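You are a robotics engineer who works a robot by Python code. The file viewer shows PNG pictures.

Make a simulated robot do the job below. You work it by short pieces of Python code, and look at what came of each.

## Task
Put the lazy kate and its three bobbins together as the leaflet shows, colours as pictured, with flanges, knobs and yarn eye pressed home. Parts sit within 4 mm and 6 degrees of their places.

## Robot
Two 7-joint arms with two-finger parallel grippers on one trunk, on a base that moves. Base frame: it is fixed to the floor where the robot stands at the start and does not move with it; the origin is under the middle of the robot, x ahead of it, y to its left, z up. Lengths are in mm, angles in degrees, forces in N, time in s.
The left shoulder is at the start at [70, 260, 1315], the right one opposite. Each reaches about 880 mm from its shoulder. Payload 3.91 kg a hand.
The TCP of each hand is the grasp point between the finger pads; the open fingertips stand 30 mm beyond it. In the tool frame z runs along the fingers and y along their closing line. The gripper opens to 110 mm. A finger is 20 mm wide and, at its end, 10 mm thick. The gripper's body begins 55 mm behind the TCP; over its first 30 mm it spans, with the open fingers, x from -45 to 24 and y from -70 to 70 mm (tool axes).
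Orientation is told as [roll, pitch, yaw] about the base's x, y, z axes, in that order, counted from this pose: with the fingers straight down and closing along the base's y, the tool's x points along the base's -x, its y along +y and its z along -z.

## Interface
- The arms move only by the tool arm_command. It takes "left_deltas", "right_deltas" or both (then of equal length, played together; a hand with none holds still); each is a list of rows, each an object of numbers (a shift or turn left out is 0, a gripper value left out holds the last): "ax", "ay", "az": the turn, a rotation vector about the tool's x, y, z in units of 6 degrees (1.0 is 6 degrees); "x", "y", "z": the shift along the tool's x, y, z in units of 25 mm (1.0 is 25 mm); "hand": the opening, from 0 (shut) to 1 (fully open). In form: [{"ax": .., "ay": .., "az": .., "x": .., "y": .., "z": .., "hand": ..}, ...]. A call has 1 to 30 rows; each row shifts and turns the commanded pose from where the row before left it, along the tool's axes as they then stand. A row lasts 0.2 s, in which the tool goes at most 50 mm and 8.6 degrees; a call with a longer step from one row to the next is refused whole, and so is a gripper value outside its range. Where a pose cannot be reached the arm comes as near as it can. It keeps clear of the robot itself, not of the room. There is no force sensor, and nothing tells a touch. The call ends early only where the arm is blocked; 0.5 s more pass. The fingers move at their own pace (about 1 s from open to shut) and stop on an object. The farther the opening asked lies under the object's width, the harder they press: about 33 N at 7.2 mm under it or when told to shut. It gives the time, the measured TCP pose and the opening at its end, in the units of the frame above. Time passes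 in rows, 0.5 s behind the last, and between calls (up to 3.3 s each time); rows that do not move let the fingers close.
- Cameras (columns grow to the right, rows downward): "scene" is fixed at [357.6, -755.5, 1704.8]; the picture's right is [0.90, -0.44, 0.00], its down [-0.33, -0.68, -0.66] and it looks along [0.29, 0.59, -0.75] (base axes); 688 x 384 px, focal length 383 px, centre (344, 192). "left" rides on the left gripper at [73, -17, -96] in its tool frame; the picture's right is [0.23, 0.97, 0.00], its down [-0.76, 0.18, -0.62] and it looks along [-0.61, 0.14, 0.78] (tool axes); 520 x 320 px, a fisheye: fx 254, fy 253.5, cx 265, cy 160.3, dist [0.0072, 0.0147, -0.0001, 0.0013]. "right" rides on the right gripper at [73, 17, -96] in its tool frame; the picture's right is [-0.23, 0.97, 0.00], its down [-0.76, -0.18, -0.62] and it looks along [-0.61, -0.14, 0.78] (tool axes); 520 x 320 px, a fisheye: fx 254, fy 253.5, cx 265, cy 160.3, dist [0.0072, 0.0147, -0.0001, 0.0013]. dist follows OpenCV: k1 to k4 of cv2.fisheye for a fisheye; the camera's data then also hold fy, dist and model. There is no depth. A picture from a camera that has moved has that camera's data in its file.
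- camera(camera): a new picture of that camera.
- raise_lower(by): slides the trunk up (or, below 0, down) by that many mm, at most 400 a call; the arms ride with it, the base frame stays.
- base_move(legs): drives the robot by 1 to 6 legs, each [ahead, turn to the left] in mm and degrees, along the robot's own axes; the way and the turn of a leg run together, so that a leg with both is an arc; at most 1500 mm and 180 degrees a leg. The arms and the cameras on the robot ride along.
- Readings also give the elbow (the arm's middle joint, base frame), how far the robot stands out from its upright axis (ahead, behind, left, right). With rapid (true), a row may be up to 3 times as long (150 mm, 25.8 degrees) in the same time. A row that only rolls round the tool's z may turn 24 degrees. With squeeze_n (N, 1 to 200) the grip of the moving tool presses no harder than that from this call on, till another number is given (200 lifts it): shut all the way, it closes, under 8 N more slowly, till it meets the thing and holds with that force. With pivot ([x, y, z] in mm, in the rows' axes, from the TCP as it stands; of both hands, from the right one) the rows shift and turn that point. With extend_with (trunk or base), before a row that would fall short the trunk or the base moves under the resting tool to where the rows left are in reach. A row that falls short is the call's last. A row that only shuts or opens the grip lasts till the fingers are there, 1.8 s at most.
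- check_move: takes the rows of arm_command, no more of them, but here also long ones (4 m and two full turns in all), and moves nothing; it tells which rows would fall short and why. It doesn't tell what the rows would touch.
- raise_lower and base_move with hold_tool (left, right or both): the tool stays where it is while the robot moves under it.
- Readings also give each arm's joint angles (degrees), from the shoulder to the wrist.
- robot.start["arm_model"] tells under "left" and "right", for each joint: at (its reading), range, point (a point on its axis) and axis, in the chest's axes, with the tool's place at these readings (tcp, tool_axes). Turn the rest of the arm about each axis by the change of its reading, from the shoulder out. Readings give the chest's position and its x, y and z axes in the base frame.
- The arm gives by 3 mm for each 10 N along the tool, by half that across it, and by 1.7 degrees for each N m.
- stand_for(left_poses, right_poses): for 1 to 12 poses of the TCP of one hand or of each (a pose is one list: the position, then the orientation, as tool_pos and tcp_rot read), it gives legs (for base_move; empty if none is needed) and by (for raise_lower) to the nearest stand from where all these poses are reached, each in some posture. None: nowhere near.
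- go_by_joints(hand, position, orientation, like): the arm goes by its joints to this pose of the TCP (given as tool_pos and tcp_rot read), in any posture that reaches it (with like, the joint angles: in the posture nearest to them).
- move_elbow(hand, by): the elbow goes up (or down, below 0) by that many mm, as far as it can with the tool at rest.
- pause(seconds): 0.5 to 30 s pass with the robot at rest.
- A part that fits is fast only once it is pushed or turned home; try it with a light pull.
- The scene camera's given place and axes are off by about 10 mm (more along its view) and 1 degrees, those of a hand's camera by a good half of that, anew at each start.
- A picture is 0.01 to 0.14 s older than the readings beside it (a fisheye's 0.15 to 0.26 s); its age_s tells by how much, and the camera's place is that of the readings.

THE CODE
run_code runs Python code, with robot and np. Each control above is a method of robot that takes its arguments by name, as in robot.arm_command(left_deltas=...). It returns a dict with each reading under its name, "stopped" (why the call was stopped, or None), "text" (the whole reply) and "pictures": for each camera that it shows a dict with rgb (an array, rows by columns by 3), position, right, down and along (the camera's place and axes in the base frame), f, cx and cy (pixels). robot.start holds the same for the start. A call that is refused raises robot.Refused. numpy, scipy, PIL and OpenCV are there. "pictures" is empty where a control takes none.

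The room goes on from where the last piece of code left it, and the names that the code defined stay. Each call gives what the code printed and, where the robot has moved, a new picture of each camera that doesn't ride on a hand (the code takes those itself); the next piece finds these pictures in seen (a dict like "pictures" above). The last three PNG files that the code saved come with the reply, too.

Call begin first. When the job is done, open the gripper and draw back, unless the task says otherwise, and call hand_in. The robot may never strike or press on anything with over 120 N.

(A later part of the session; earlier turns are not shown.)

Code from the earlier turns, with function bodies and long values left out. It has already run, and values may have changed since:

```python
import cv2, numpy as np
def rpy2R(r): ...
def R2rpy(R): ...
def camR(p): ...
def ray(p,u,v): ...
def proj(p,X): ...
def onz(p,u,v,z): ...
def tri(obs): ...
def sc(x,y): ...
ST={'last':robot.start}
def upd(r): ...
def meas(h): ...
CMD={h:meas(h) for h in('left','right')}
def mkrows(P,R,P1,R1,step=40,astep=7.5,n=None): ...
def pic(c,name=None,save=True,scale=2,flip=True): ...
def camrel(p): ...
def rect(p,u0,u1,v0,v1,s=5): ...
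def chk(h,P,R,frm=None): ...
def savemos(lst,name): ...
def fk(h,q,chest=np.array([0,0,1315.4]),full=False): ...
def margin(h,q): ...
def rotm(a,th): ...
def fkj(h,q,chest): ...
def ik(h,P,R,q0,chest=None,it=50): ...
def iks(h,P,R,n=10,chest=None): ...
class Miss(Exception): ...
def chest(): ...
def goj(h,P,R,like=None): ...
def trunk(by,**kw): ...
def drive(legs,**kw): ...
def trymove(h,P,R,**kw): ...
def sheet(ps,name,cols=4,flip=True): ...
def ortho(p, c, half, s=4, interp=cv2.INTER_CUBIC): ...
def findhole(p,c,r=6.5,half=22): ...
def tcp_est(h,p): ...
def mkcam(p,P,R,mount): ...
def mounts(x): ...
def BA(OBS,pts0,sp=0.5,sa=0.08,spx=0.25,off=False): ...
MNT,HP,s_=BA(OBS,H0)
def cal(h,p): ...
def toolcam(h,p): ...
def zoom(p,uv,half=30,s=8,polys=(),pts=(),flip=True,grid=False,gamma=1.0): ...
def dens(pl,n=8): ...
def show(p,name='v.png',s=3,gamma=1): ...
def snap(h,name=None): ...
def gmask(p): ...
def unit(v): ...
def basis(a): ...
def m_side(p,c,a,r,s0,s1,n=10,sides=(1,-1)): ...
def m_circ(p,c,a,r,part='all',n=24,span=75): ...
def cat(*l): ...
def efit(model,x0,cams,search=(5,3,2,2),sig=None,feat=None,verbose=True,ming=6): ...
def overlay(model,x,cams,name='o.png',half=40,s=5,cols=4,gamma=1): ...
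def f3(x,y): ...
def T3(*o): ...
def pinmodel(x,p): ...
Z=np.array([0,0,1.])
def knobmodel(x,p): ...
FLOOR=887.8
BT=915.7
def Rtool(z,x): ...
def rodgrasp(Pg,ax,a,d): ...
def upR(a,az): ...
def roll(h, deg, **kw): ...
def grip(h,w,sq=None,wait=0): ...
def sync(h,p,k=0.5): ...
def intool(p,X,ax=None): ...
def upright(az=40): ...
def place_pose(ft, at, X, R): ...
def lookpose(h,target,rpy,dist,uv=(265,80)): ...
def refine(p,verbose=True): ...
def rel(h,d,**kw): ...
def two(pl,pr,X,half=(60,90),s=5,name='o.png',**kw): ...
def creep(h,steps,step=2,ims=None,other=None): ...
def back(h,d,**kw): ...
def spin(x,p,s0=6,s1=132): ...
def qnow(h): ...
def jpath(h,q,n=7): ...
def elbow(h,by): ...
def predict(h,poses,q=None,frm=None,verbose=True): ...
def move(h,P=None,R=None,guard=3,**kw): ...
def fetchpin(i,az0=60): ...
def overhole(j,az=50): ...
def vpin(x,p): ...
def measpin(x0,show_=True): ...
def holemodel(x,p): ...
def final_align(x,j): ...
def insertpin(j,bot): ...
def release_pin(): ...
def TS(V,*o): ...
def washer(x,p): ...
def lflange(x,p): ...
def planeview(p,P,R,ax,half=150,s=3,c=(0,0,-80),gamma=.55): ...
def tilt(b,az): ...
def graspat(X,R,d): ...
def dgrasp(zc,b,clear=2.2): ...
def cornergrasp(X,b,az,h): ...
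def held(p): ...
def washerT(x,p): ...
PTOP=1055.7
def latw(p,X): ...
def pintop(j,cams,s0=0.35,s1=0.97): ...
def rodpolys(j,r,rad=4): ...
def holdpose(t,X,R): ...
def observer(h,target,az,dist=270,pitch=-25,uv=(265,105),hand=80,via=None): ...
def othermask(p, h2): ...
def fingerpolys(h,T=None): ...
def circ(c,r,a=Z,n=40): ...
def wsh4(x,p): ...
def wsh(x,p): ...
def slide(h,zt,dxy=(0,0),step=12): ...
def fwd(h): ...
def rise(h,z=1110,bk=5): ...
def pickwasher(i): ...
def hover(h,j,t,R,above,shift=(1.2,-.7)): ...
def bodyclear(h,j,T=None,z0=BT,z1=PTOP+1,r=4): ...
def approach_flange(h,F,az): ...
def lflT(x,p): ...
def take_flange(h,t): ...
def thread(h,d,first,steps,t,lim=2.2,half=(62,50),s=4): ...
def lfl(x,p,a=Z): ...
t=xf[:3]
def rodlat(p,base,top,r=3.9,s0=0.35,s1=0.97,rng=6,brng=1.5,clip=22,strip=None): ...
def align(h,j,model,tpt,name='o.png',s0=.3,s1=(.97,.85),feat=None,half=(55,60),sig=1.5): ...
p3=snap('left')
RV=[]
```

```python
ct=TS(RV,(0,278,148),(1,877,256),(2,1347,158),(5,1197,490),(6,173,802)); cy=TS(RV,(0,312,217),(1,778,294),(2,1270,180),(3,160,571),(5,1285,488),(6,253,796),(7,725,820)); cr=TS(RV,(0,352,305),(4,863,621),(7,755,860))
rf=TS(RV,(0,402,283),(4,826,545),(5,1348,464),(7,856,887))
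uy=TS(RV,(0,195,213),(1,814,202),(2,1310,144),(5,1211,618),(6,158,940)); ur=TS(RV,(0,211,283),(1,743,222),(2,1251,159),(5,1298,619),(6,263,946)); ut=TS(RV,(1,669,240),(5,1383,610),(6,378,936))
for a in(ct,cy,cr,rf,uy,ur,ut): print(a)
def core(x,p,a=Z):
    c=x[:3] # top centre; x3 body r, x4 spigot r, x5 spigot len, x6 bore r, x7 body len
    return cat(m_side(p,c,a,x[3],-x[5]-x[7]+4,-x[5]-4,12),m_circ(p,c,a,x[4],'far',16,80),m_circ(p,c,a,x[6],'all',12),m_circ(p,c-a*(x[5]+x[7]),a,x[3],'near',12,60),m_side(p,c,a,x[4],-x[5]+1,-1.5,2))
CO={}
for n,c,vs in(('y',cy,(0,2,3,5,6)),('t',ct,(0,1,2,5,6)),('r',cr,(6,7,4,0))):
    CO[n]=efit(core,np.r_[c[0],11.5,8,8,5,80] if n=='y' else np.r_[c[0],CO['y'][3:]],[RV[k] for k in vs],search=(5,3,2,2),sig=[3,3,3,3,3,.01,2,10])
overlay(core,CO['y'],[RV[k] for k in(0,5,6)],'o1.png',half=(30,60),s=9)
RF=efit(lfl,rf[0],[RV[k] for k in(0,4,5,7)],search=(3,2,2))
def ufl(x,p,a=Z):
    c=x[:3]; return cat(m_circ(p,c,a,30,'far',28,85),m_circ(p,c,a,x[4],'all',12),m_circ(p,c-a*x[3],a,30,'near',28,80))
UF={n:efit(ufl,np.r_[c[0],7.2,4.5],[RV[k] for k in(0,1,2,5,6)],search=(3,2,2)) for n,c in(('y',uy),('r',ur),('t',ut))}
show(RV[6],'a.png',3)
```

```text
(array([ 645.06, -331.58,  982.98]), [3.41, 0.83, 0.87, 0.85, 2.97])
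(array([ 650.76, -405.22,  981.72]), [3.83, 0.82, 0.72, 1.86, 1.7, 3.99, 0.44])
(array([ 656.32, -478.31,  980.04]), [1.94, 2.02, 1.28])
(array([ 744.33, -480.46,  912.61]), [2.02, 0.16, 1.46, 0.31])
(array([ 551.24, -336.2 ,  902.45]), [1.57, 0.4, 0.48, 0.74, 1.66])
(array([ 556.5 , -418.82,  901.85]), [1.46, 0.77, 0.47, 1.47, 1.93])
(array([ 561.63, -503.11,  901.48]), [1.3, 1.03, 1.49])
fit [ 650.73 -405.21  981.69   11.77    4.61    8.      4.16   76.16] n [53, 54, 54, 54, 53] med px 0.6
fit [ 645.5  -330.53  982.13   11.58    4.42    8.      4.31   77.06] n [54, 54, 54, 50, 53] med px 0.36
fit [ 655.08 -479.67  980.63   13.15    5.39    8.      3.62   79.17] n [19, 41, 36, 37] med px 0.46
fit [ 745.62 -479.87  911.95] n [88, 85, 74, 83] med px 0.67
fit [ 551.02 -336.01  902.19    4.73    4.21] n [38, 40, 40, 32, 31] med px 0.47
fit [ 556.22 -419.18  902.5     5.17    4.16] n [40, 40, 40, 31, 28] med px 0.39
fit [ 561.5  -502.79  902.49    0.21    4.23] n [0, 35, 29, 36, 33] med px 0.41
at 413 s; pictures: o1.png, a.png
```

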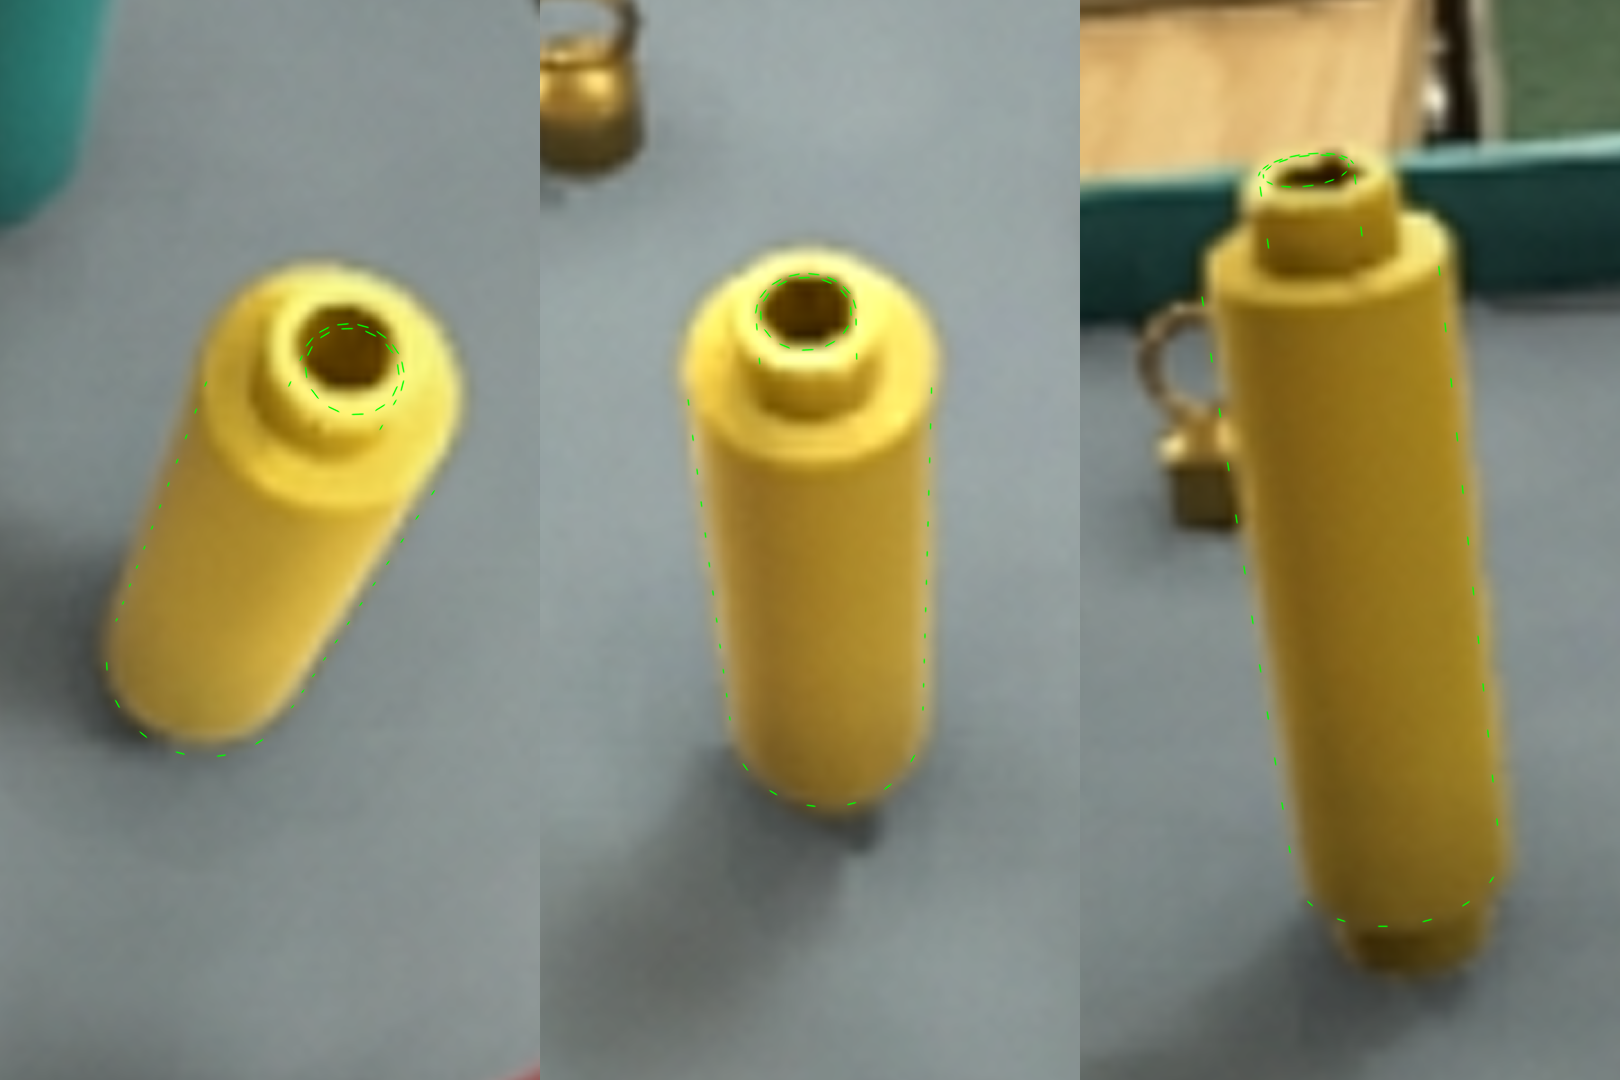

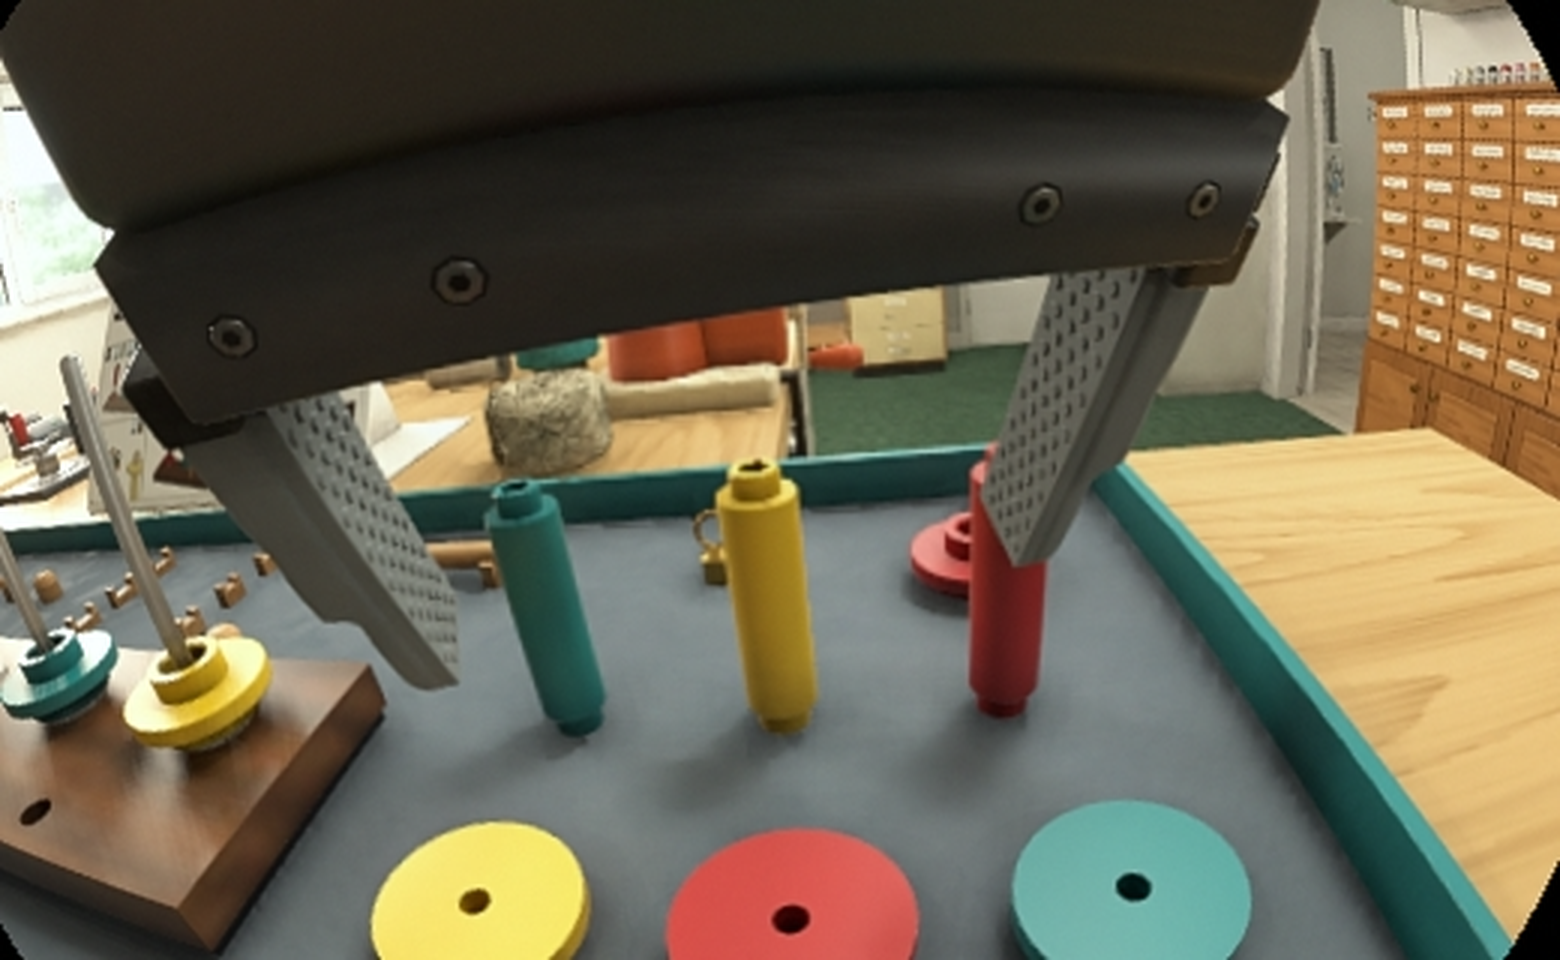

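```python
CO={'t':np.array([645.4,-330.8]),'y':np.array([650.7,-405.2]),'r':np.array([655.9,-479.7])}
RF=np.array([745.2,-480.1])
def clear(h,T,xy,z0,z1,r,op=76):
    P,R=T; X=(np.c_[np.tile(xy,(60,1)),np.linspace(z0,z1,60)]-P)@R; sy=-17 if h=='left' else 17
    boxes=[([-24,-57,-100],[25,57,-54]),([-45,-17,-96],[0,17,-54]),([-36,-36,-160],[36,36,-100]),([30,sy-15,-128],[94,sy+15,-96]),([-50,-50,-240],[50,50,-150]),([-11,op/2,-55],[11,op/2+16,30]),([-11,-op/2-16,-55],[11,-op/2,30])]
    return float(round(min(np.linalg.norm(np.maximum(0,np.maximum(np.array(a)-X,X-np.array(b))),axis=1).min() for a,b in boxes)-r,1))
for c in([54,-92,1250],[54,-92,1150],[115,-92,1330],[115,-92,1250]):
    for az in(68,78):
        Pg,R,_=cornergrasp(np.r_[RF,898.3],40,az,8.2); out=[]
        for dz in(0,130):
            q,e=ik('right',Pg+[0,0,dz],R,[80,45,-115,60,-35,30,40],np.array(c,float)); out.append('%s m%d e%d'%(q.round().astype(int),margin('right',q).min(),e))
        print(c,az,*out,clear('right',(Pg,R),CO['r'],FLOOR,982,12))
```

```text
[54, -92, 1250] 68 [  84   38 -113   42  -40   49   46] m34 e0 [ 100   42 -115   51  -50   49   48] m31 e0 13.9
[54, -92, 1250] 78 [  84   31 -128   29  -29   67   46] m19 e0 [ 100   34 -128   38  -47   66   40] m18 e0 20.0
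[54, -92, 1150] 68 [  96   42 -114   50  -48   48   48] m32 e0 [ 112   39 -122   49  -55   57   50] m24 e0 13.9
[54, -92, 1150] 78 [  96   34 -127   37  -45   65   40] m20 e0 [ 111   32 -137   39  -48   75   44] m10 e0 20.0
[115, -92, 1330] 68 [  74   47 -106   56  -34   37   44] m41 e0 [  90   54 -107   70  -45   35   50] m39 e0 13.9
[115, -92, 1330] 78 [  76   40 -113   44  -37   50   35] m33 e0 [  92   48 -113   61  -48   46   38] m33 e0 20.0
[115, -92, 1250] 68 [  83   52 -106   66  -41   35   48] m41 e0 [ 101   55 -109   73  -51   37   53] m33 e0 13.9
[115, -92, 1250] 78 [  86   46 -112   56  -44   46   37] m34 e0 [ 103   49 -116   64  -53   49   41] m30 e0 20.0
at 413 s; pictures: none, as the robot has not moved
```

```python
move('right',[660,-510,1120],verbose=False); move('right',[680,-500,1250],[0,-40,72],verbose=False)
move('left',[570,160,1280],verbose=False)
trunk(-147)
rel('right',[0,0,0],hold=1); sync('right',snap('right'),.8)
t=approach_flange('right',RF,72)
show(snap('right'),'a.png',2)
```

```text
chest [52.6, -92.6, 1257.1] None [-768.0, 172.0]
right t 420.0 pos [ 678.5 -500.1 1104.2] err [-1.2  0.  -0.6] aerr [-0.07  0.1  -0.04] open 109.8 q [ 109   52 -115   69  -56   46   48]
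fit [ 745.16 -479.45  912.05] n [87] med px 0.45
[-0.04  0.65  0.75]
right t 424.7 pos [ 742.5 -491.8  920.1] err [ 0.89 -0.65  0.59] aerr [-0.01  0.03 -0.01] open 76.0 q [  83   34 -118   33  -39   57   42]
fit [ 744.38 -479.88  911.15] n [88] med px 0.36
in tool [-4.22  0.6  13.98] plan [-3.63  0.   13.76]
at 425 s; pictures: scene, o.png, a.png
```

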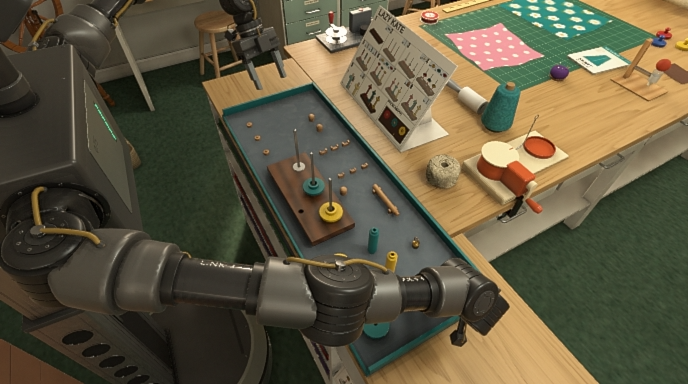

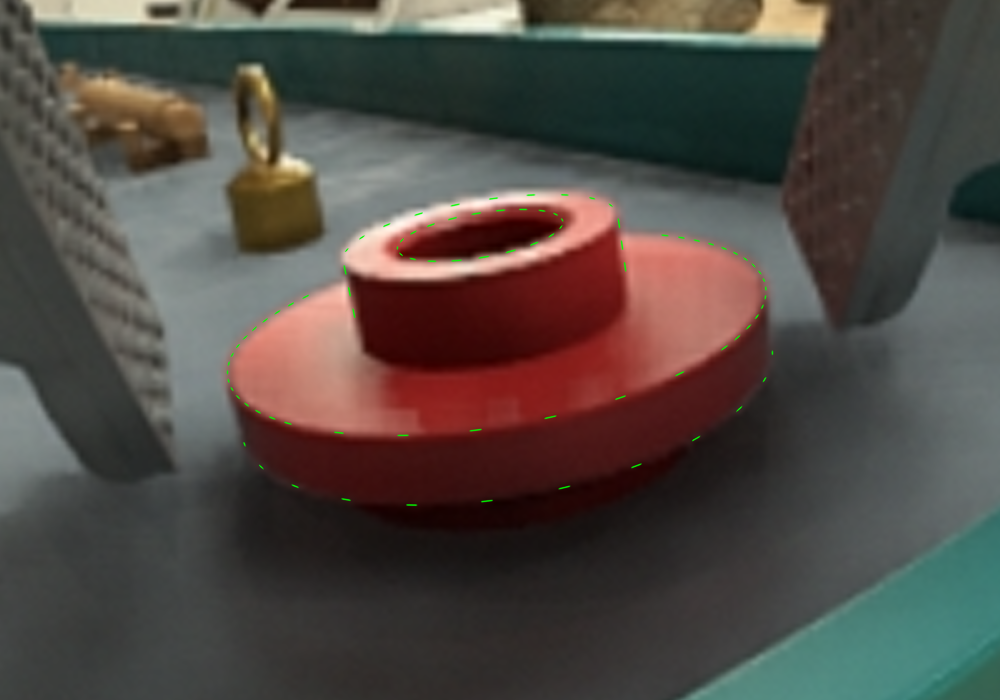

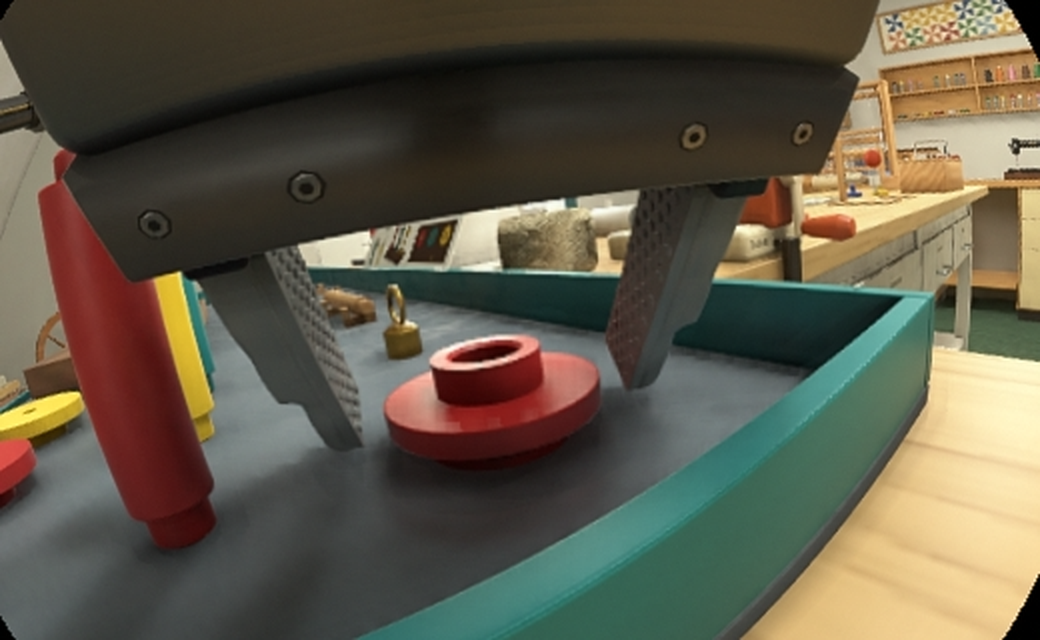

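```python
xf=take_flange('right',t); t=xf[:3]
move('right',CMD['right'][0]*[1,1,0]+[0,0,1040],verbose=False)
trunk(140)
move('right',[620,-330,1150],tilt(40,45),verbose=False); sync('right',snap('right'),.8)
observer('left',np.r_[HP[0][:2],PTOP+10],-104,dist=255)
hover('right',0,t,tilt(40,40),33,shift=(1,-.5))
print([bodyclear('right',j,(np.r_[CMD['right'][0][:2],950],CMD['right'][1])) for j in range(3)])
d,c0=align('right',0,lfl,t,half=(62,62))
```

```text
right opening 56.5 pos [ 741.7 -491.3  919.9] err [ 0.09 -0.15  0.39] 
fit [-4.16 -0.07 13.52  0.69  0.01] n [60] med px 0.35
[39.62  0.34]
chest [53.5, -92.4, 1399.3] None [-908.0, 32.0]
left t 436.3 pos [ 590.6   92.6 1172.7] err [0.28 0.61 0.95] aerr [ 0.04  0.18 -0.18] open 80.3 q [  99   36 -102   96  -64   23   50]
right t 440.5 pos [ 568.9  -10.9 1094.9] err [-0.37  1.   -1.48] aerr [-0.19  0.1   0.14] open 56.5 q [  84    5 -100  103  -54  -41  137]
[np.float64(7.7), np.float64(18.9), np.float64(102.6)]
  part-pred [ 0.27  0.11 -0.42] rod top 1.0 base 0.5 score 0.87 lateral need 1.26
  part-pred [ 0.2  -1.07 -0.3 ] rod top -0.3 base -0.5 score 0.92 lateral need -0.95
need shift [-0.84  0.95] | by model [-0.48  1.12] lean [-0.17  1.1 ] height 31.922104479349855
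at 440 s; pictures: scene, h.png, o.png
```

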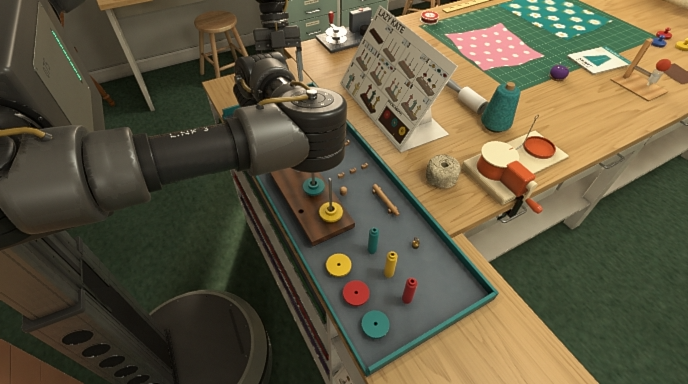

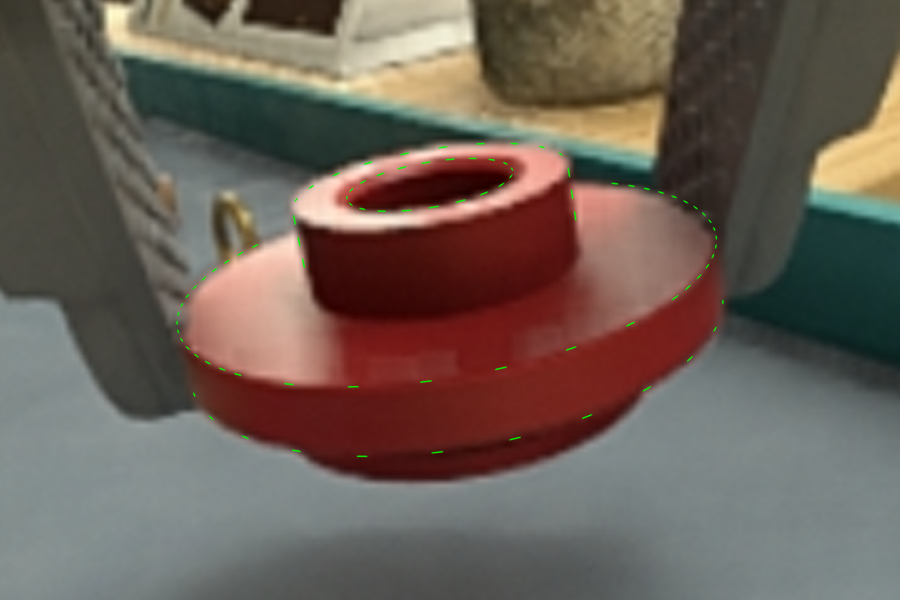

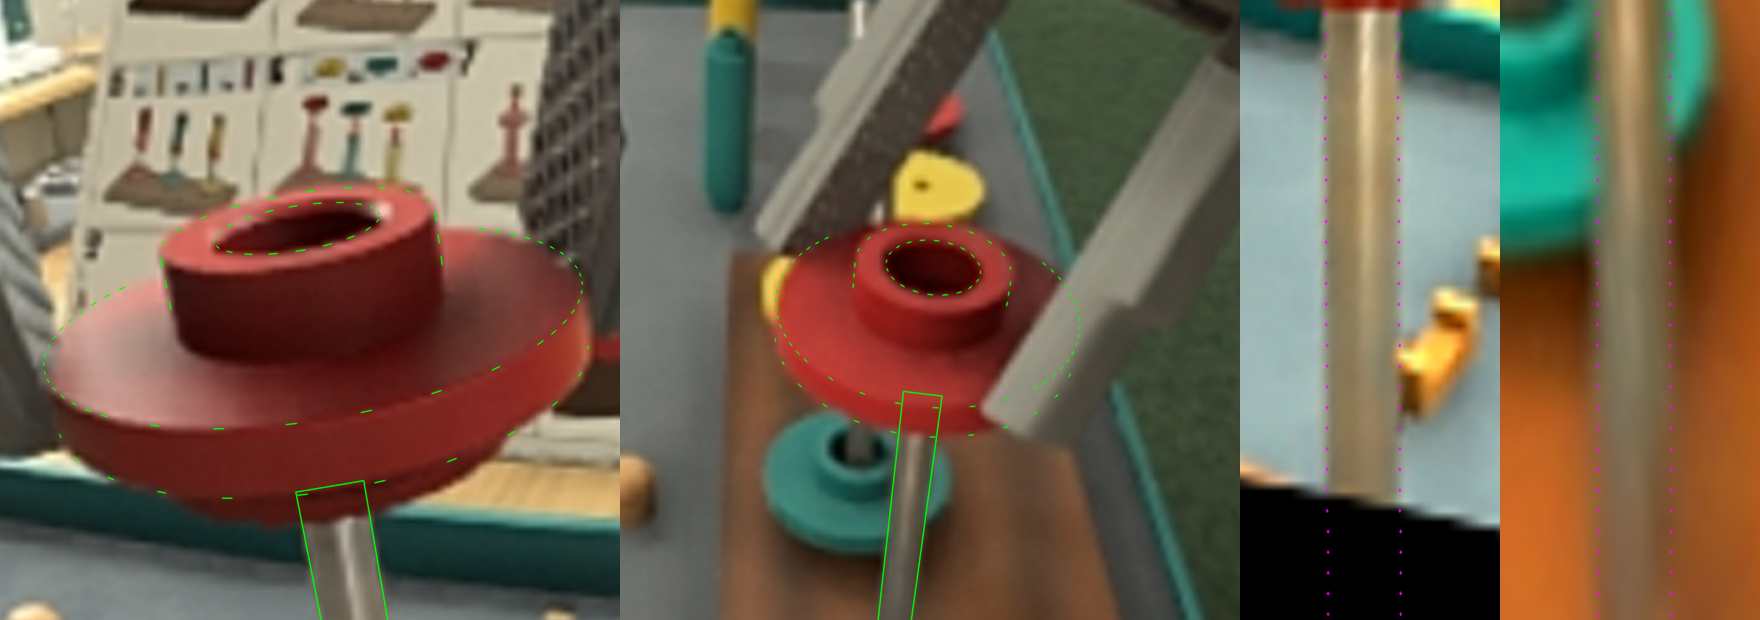

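```python
thread('right',d,5,[3.5,2.5,3,4,8,12],t)
```

```text
right t 441.6 pos [ 569.3  -11.8 1091.8] err [ 0.87 -0.85  0.42] aerr [-0.13  0.15  0.2 ] open 56.5 q [  83    5 -101  103  -54  -41  136]
cmd z 1087.9 err [0.07 0.8  0.02] aerr [-0.16  0.06  0.1 ] open 56.5
cmd z 1085.4 err [0.23 0.31 0.15] aerr [-0.15  0.09  0.16] open 56.5
cmd z 1082.4 err [-0.37  0.8  -0.26] aerr [-0.13  0.11  0.15] open 56.5
cmd z 1078.4 err [-0.37  1.02 -0.19] aerr [-0.15  0.08  0.17] open 56.5
cmd z 1070.4 err [-1.33  0.12 -0.22] aerr [-0.13  0.12  0.17] open 56.5
cmd z 1058.4 err [-0.62  1.46 -0.35] aerr [-0.16  0.14  0.23] open 56.5
at 448 s; pictures: scene, o.png
```

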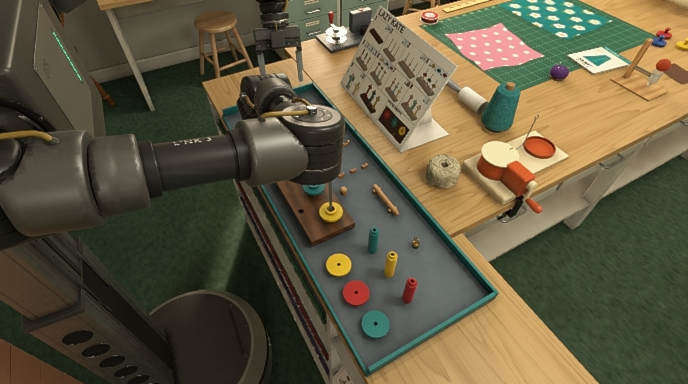

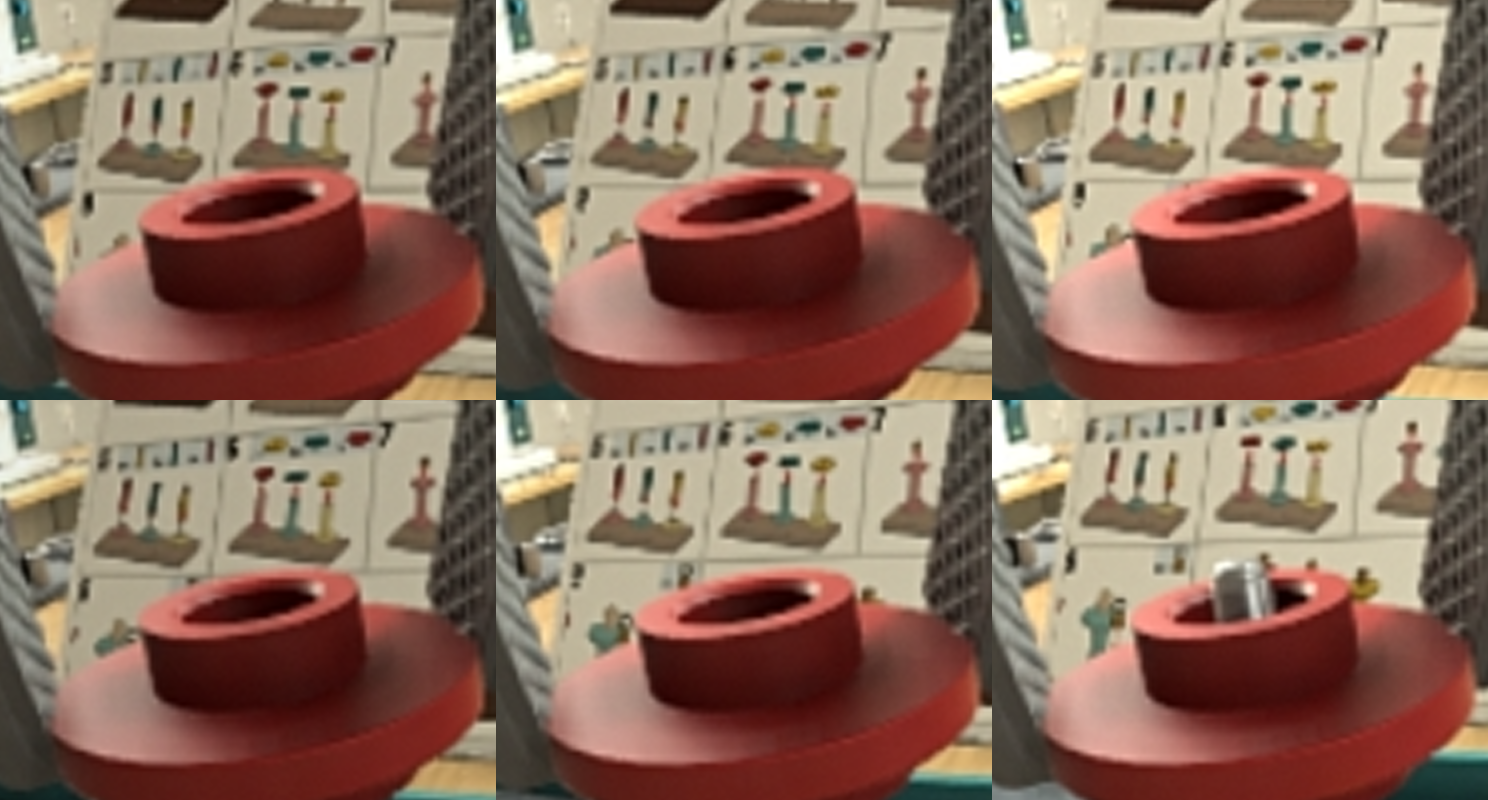

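```python
slide('right',952.8,(0.3,-0.5)); grip('right',72,wait=1); p3=snap('right'); show(p3,'a.png',2)
rise('right',1120)
Rc=tilt(24,45); tC=np.array([0,0,12.])
predict('right',[([600,-300,1150],Rc),(holdpose(tC,np.r_[CO['r'],1050],Rc),Rc),(holdpose(tC,np.r_[CO['r'],956],Rc),Rc),(holdpose(tC,np.r_[CO['r'],1160],Rc),Rc),(holdpose(tC,np.r_[HP[0][:2],1160],Rc),Rc),(holdpose(tC,np.r_[HP[0][:2],1000],Rc),Rc)])
def coreB(x,p,a=Z):
    c=x[:3] # bottom centre
    return cat(m_side(p,c,a,11.9,12,45,10),m_circ(p,c+a*10,a,11.9,'near',12,65))
def coreTop(x,p,a=Z):
    c=x[:3]+a*94.2
    return cat(m_side(p,c,a,11.9,-80,-12,14),m_circ(p,c,a,4.3,'all',12),m_circ(p,c-a*84.2,a,11.9,'near',12,60))
def approach_core(n):
    X=np.r_[CO[n],956.]; Pg=holdpose(tC,X,Rc)
    move('right',np.r_[Pg[:2],1130],Rc,hand=44,verbose=False); move('right',Pg+[0,0,60],hold=2,verbose=False)
    p0=snap('right'); sync('right',p0,.7)
    x=efit(coreTop,np.r_[CO[n],FLOOR],[p0],search=(3,2,2),sig=[1.5,1.5,.7]); print(x-np.r_[CO[n],FLOOR])
    move('right',Pg+[0,0,15],step=15,hold=2,verbose=False); sync('right',snap('right'),.4)
    move('right',Pg,step=8,hold=2); p1=snap('right')
    x=efit(coreTop,np.r_[CO[n],FLOOR],[p1],search=(3,2,2),sig=[1,1,.7]); t=intool(p1,x); print('in tool',t,'plan',tC-Rc.T@Z*68.2)
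    overlay(coreTop,x,[p0,p1],half=(60,90),s=5); return t
t=approach_core('r')
```

```text
right t 450.2 pos [568.4 -11.2 952.2] err [-0.33  0.25 -0.6 ] aerr [-0.12  0.03  0.04] open 56.5 q [  70    4 -113   89  -27  -43  114]
right opening 71.6 pos [568.6 -11.1 951.9] err [-0.13  0.35 -0.9 ] 
 pred [ 600. -300. 1150.] [ 102.   42. -109.  113.  -54.   -6.  115.] worst margin 27
 pred [ 652.45 -483.15 1060.96] [  90.   54. -110.   86.  -47.    6.   78.] worst margin 32
 pred [ 652.45 -483.15  966.96] [  76.   50. -107.   76.  -38.    5.   72.] worst margin 39
 pred [ 652.45 -483.15 1170.96] [ 102.   56. -107.   90.  -60.   11.   82.] worst margin 24
 pred [ 573.96   -7.27 1170.96] [ 105.   -2. -106.   96.  -57.   -7.  144.] worst margin 21
 pred [ 573.96   -7.27 1010.96] [  82.   -2. -109.   85.  -52.  -22.  128.] worst margin 21
fit [ 656.03 -479.62  886.84] n [46] med px 0.17
[ 0.13  0.08 -0.96]
right t 459.9 pos [ 651.9 -482.9  967.7] err [-0.55  0.25  0.74] aerr [-0.1  -0.22 -0.13] open 43.5 q [  76   50 -106   77  -39    4   72]
fit [ 655.11 -479.65  887.45] n [46] med px 0.17
in tool [27.91  0.71 74.96] plan [27.74  0.   74.3 ]
at 460 s; pictures: scene, a.png, o.png
```

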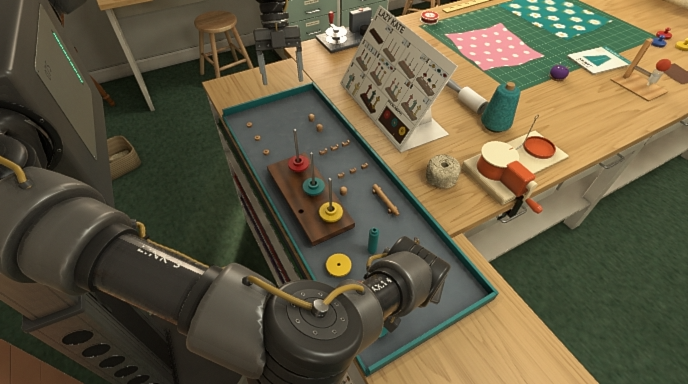

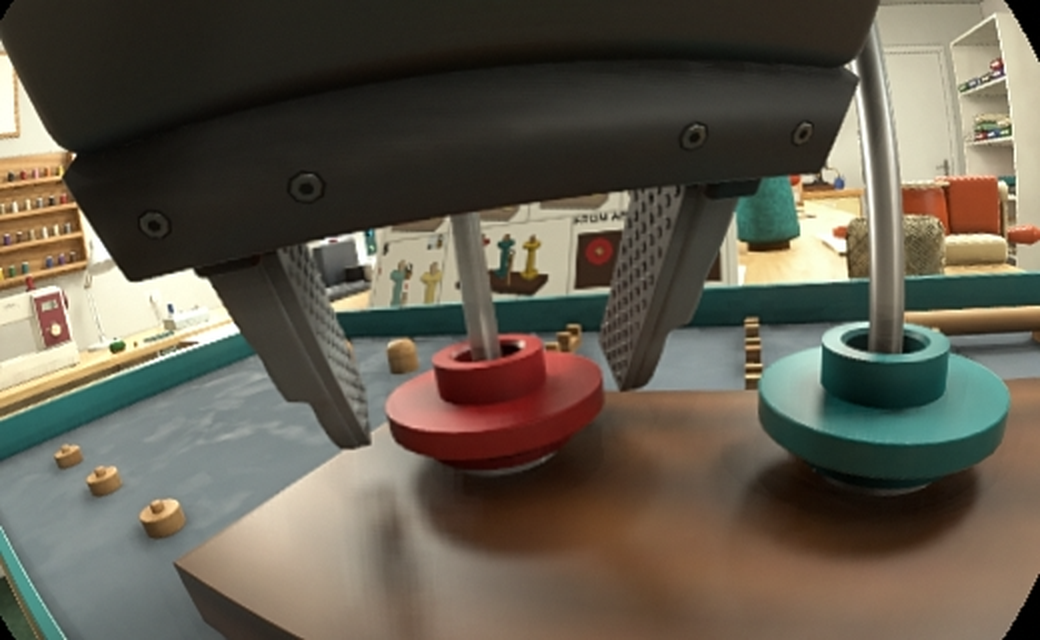

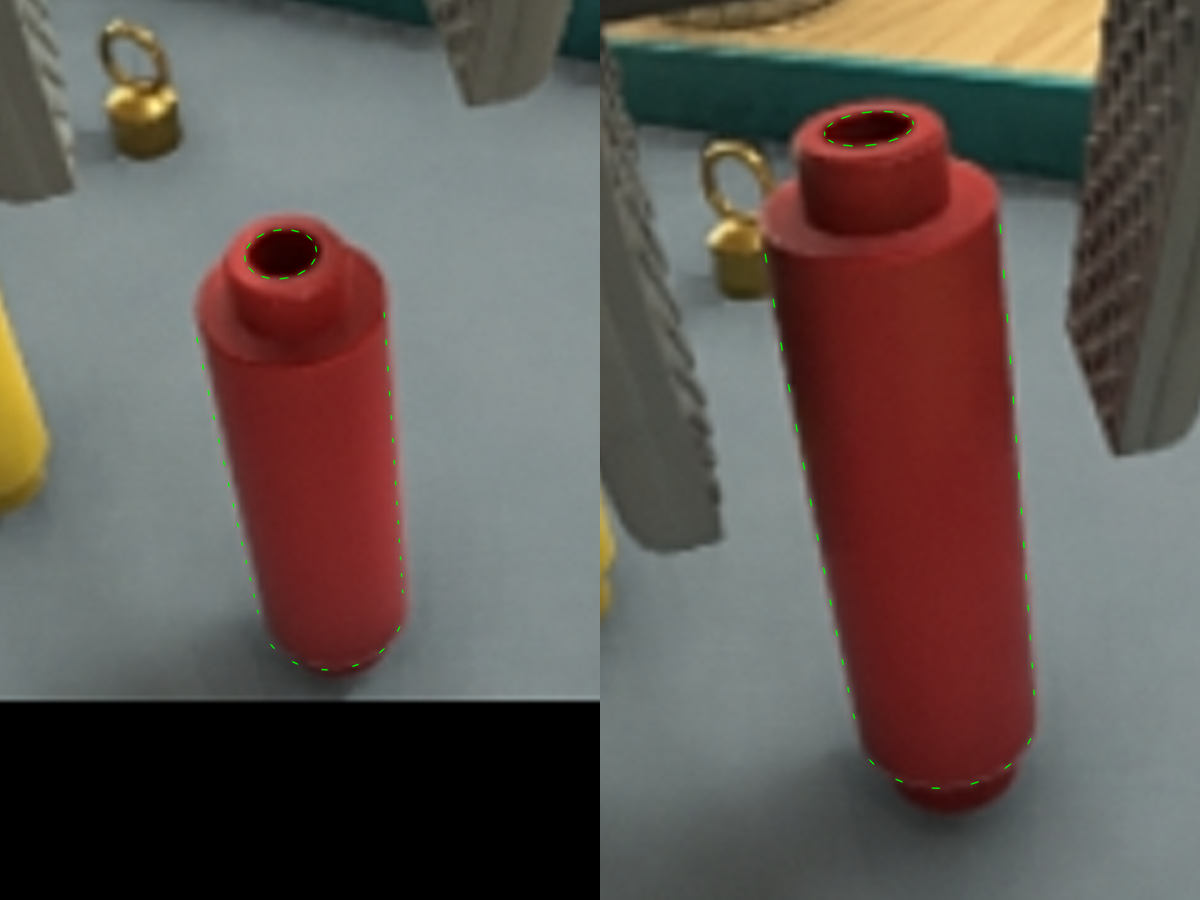

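```python
def coreT(x,p): return coreTop(x,p,unit([-np.sin(x[3]),x[4],-np.cos(x[3])]))
def take_core(t):
    w=grip('right',0,sq=200,wait=2); assert 20<w<25
    rel('right',[0,0,12],step=5,verbose=False); rel('right',[0,0,30],hold=2,verbose=False)
    p2=snap('right')
    xc=efit(coreT,np.r_[t[0],0,t[2],np.radians(24),0],[held(p2)],search=(3,2,1.5),sig=[.7,1,.7,.03,.03]); print(np.degrees(xc[3:]))
    overlay(coreT,xc,[held(p2)],'h.png',half=(60,85),s=4); return xc[:3]
t=take_core(t)
observer('left',np.r_[HP[0][:2],PTOP+15],-100,dist=275)
hover('right',0,t,Rc,10,shift=(0.5,0.3))
d,c0=align('right',0,coreB,t,half=(50,62),s1=(.88,.95))
```

```text
right opening 23.2 pos [ 652.1 -483.2  967.8] err [-0.35 -0.05  0.84] 
fit [28.01 -0.21 75.46  0.42  0.  ] n [32] med px 0.11
[24.18  0.13]
left t 464.5 pos [ 583.5  108.8 1191.1] err [-0.85  0.64  1.74] aerr [-0.06 -0.36 -0.03] open 80.3 q [ 102   40 -102  100  -63   23   55]
right t 470.8 pos [ 574.2   -7.7 1146.7] err [ 0.04 -0.72  0.67] aerr [ 0.06  0.2  -0.02] open 23.2 q [ 94  -1 -97  93 -67 -14 138]
  part-pred [0.17 0.08 0.27] rod top -2.6 base -1.5 score 0.85 lateral need -2.39
  part-pred [-1.56 -0.34 -0.82] rod top -0.3 base -0.5 score 1.13 lateral need 1.33
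need shift [ 1.24 -2.07] | by model [-0.37 -3.39] lean [-0.47 -3.69] height 10.128506100511686
at 471 s; pictures: scene, h.png, o.png
```

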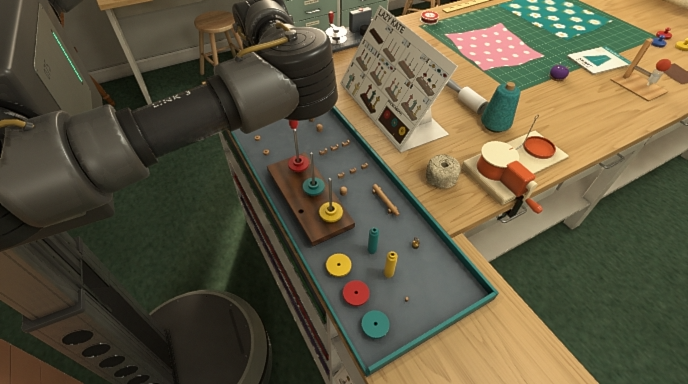

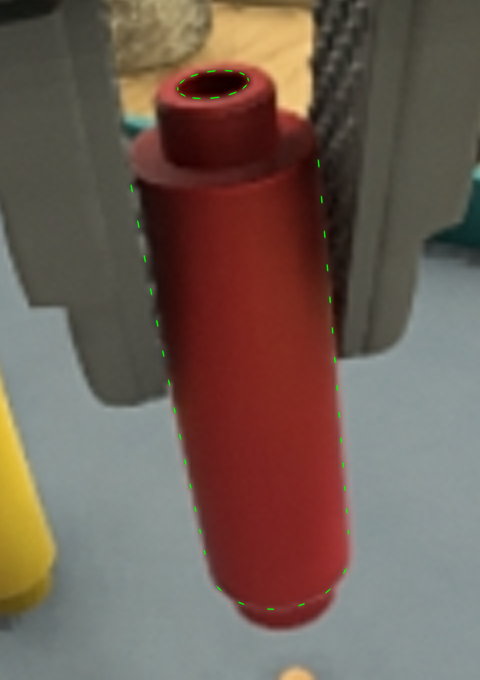

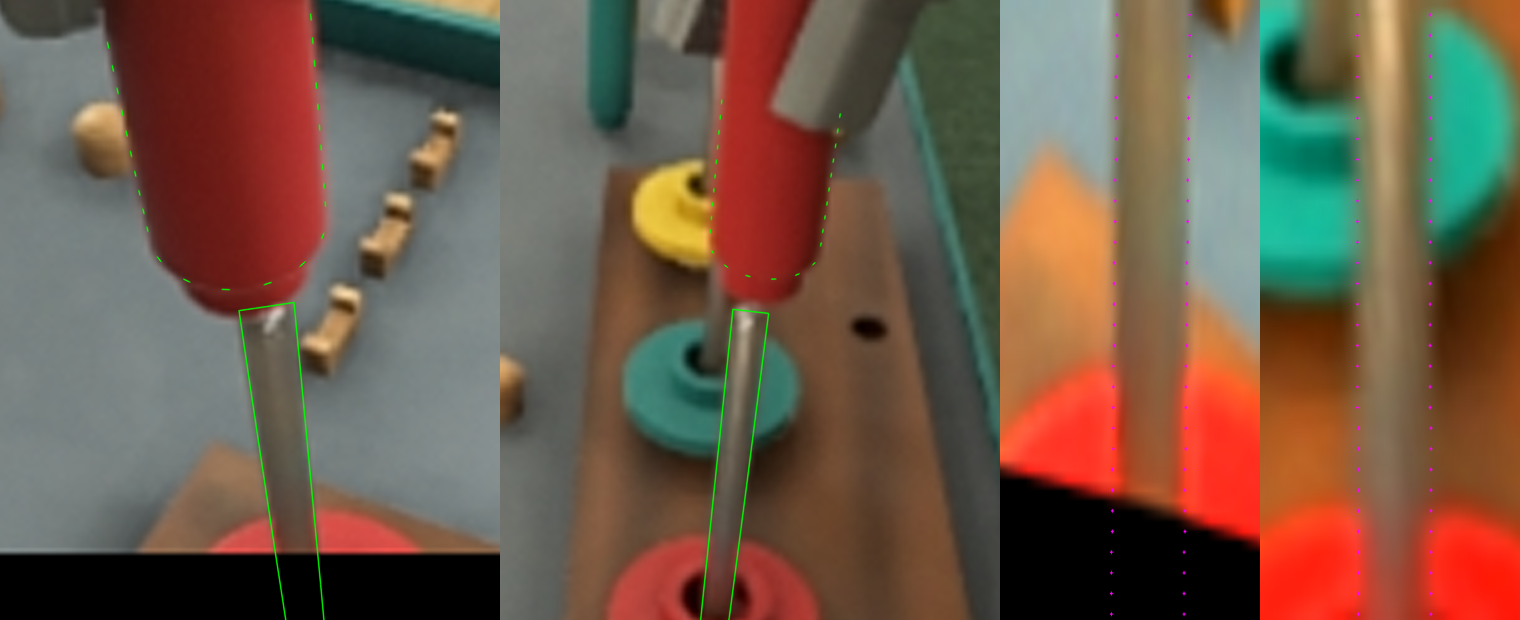

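```python
po=ST['po']; b=findhole(po,HP[3],r=7,half=16); print('hole3',b and b[0]-HP[3])
def lflow(x,p):
    c=x[:3]; return cat(m_circ(p,c-Z*9.6,Z,30,'far',24,80),m_circ(p,c-Z*16.8,Z,30,'near',24,80),m_circ(p,c,Z,9.1,'sides',16,50))
for j in(1,2): print(j,efit(lflow,np.r_[HP[j][:2],943.7],[po],search=(3,2),sig=[2,2,.3],verbose=False)-np.r_[HP[j][:2],943.7])
rel('right',[d[0],d[1],-3],step=3,hold=3)
d,c0=align('right',0,coreB,t,half=(50,62),s1=(.85,.92))
```

```text
hole3 [-0.47  0.69  0.  ]
1 [-0.35 -1.19 -0.  ]
2 [-0.77 -0.17 -0.01]
right t 471.9 pos [ 576.6   -8.3 1141.9] err [ 1.21  0.75 -1.13] aerr [ 0.06  0.2  -0.02] open 23.2 q [ 94  -1 -97  93 -66 -14 137]
  part-pred [ 0.2   0.14 -0.21] rod top -0.8 base -0.8 score 0.87 lateral need 1.20
  part-pred [-1.84 -0.82  0.19] rod top -0.3 base -0.2 score 1.12 lateral need -0.96
need shift [-0.93  0.8 ] | by model [-2.8  -0.75] lean [-0.36 -1.33] height 6.3112500167083
at 472 s; pictures: scene, o.png
```

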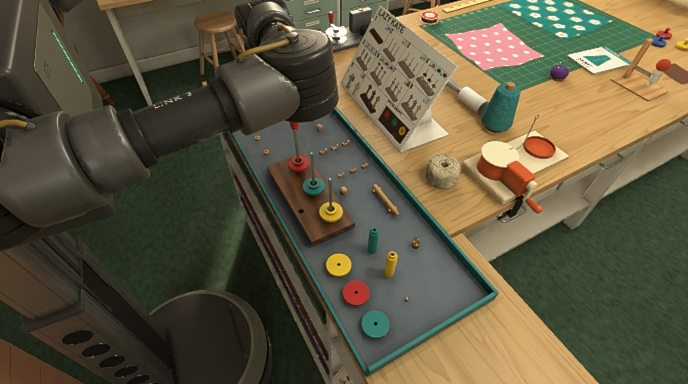

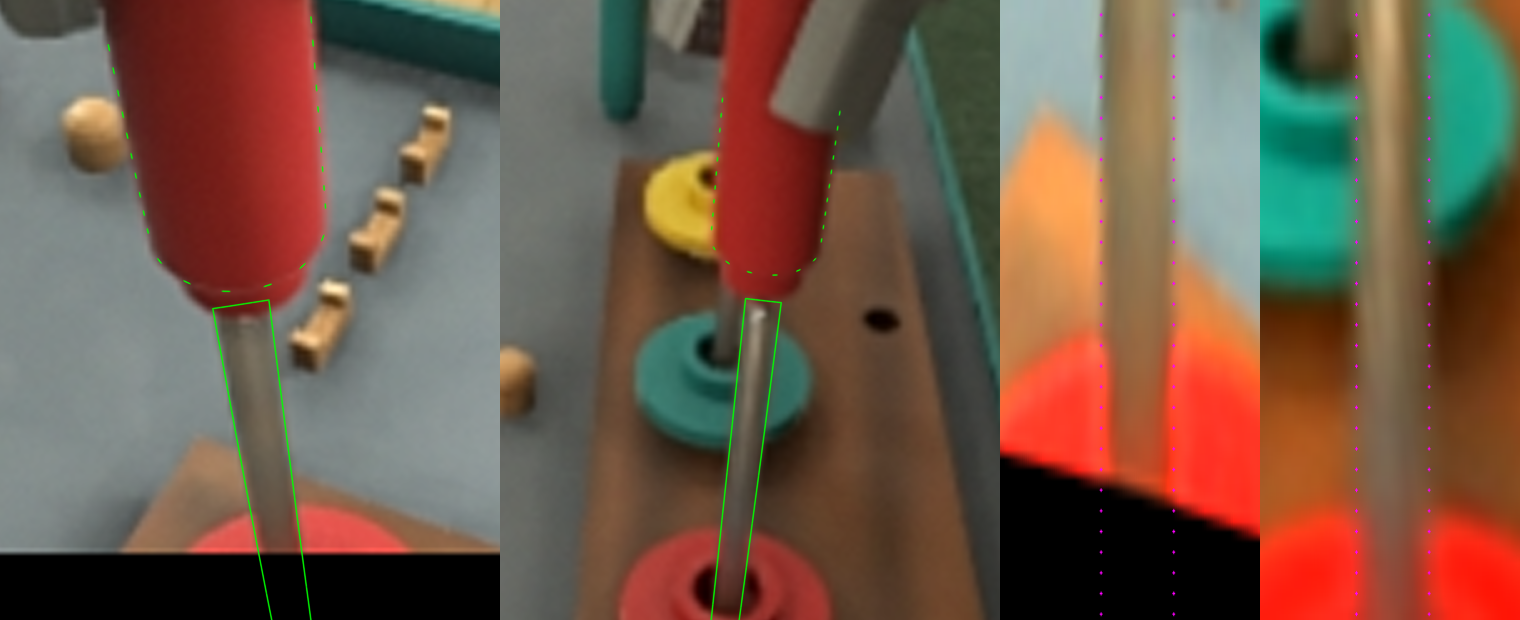

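```python
def settle(s=1.0): upd(robot.pause(seconds=s))
settle(1.5)
d,c0=align('right',0,coreB,t,half=(50,62),s1=(.85,.92))
rel('right',[d[0],d[1],-1],step=3,hold=1); settle(1.2)
d,c0=align('right',0,coreB,t,half=(50,62),s1=(.85,.92))
```

```text
part-pred [ 0.21  0.19 -0.24] rod top -1.0 base -1.0 score 0.86 lateral need 0.93
  part-pred [-1.65 -0.3   0.1 ] rod top 0.2 base -0.2 score 1.12 lateral need -0.62
need shift [-0.59  0.72] | by model [-2.28 -0.65] lean [ 0.15 -1.17] height 6.310126132863161
right t 473.9 pos [ 573.7   -8.  1141.2] err [-1.1   0.33 -0.83] aerr [ 0.06  0.2  -0.02] open 23.2 q [ 94  -1 -97  93 -66 -14 137]
  part-pred [0.29 0.21 0.02] rod top -0.1 base -0.8 score 0.89 lateral need 0.27
  part-pred [ 0.19 -0.22  0.03] rod top -0.1 base 0.2 score 1.17 lateral need -0.22
need shift [-0.21  0.17] | by model [-0.    0.32] lean [-0.11 -0.21] height 5.407507808946093
at 475 s; pictures: scene, o.png
```

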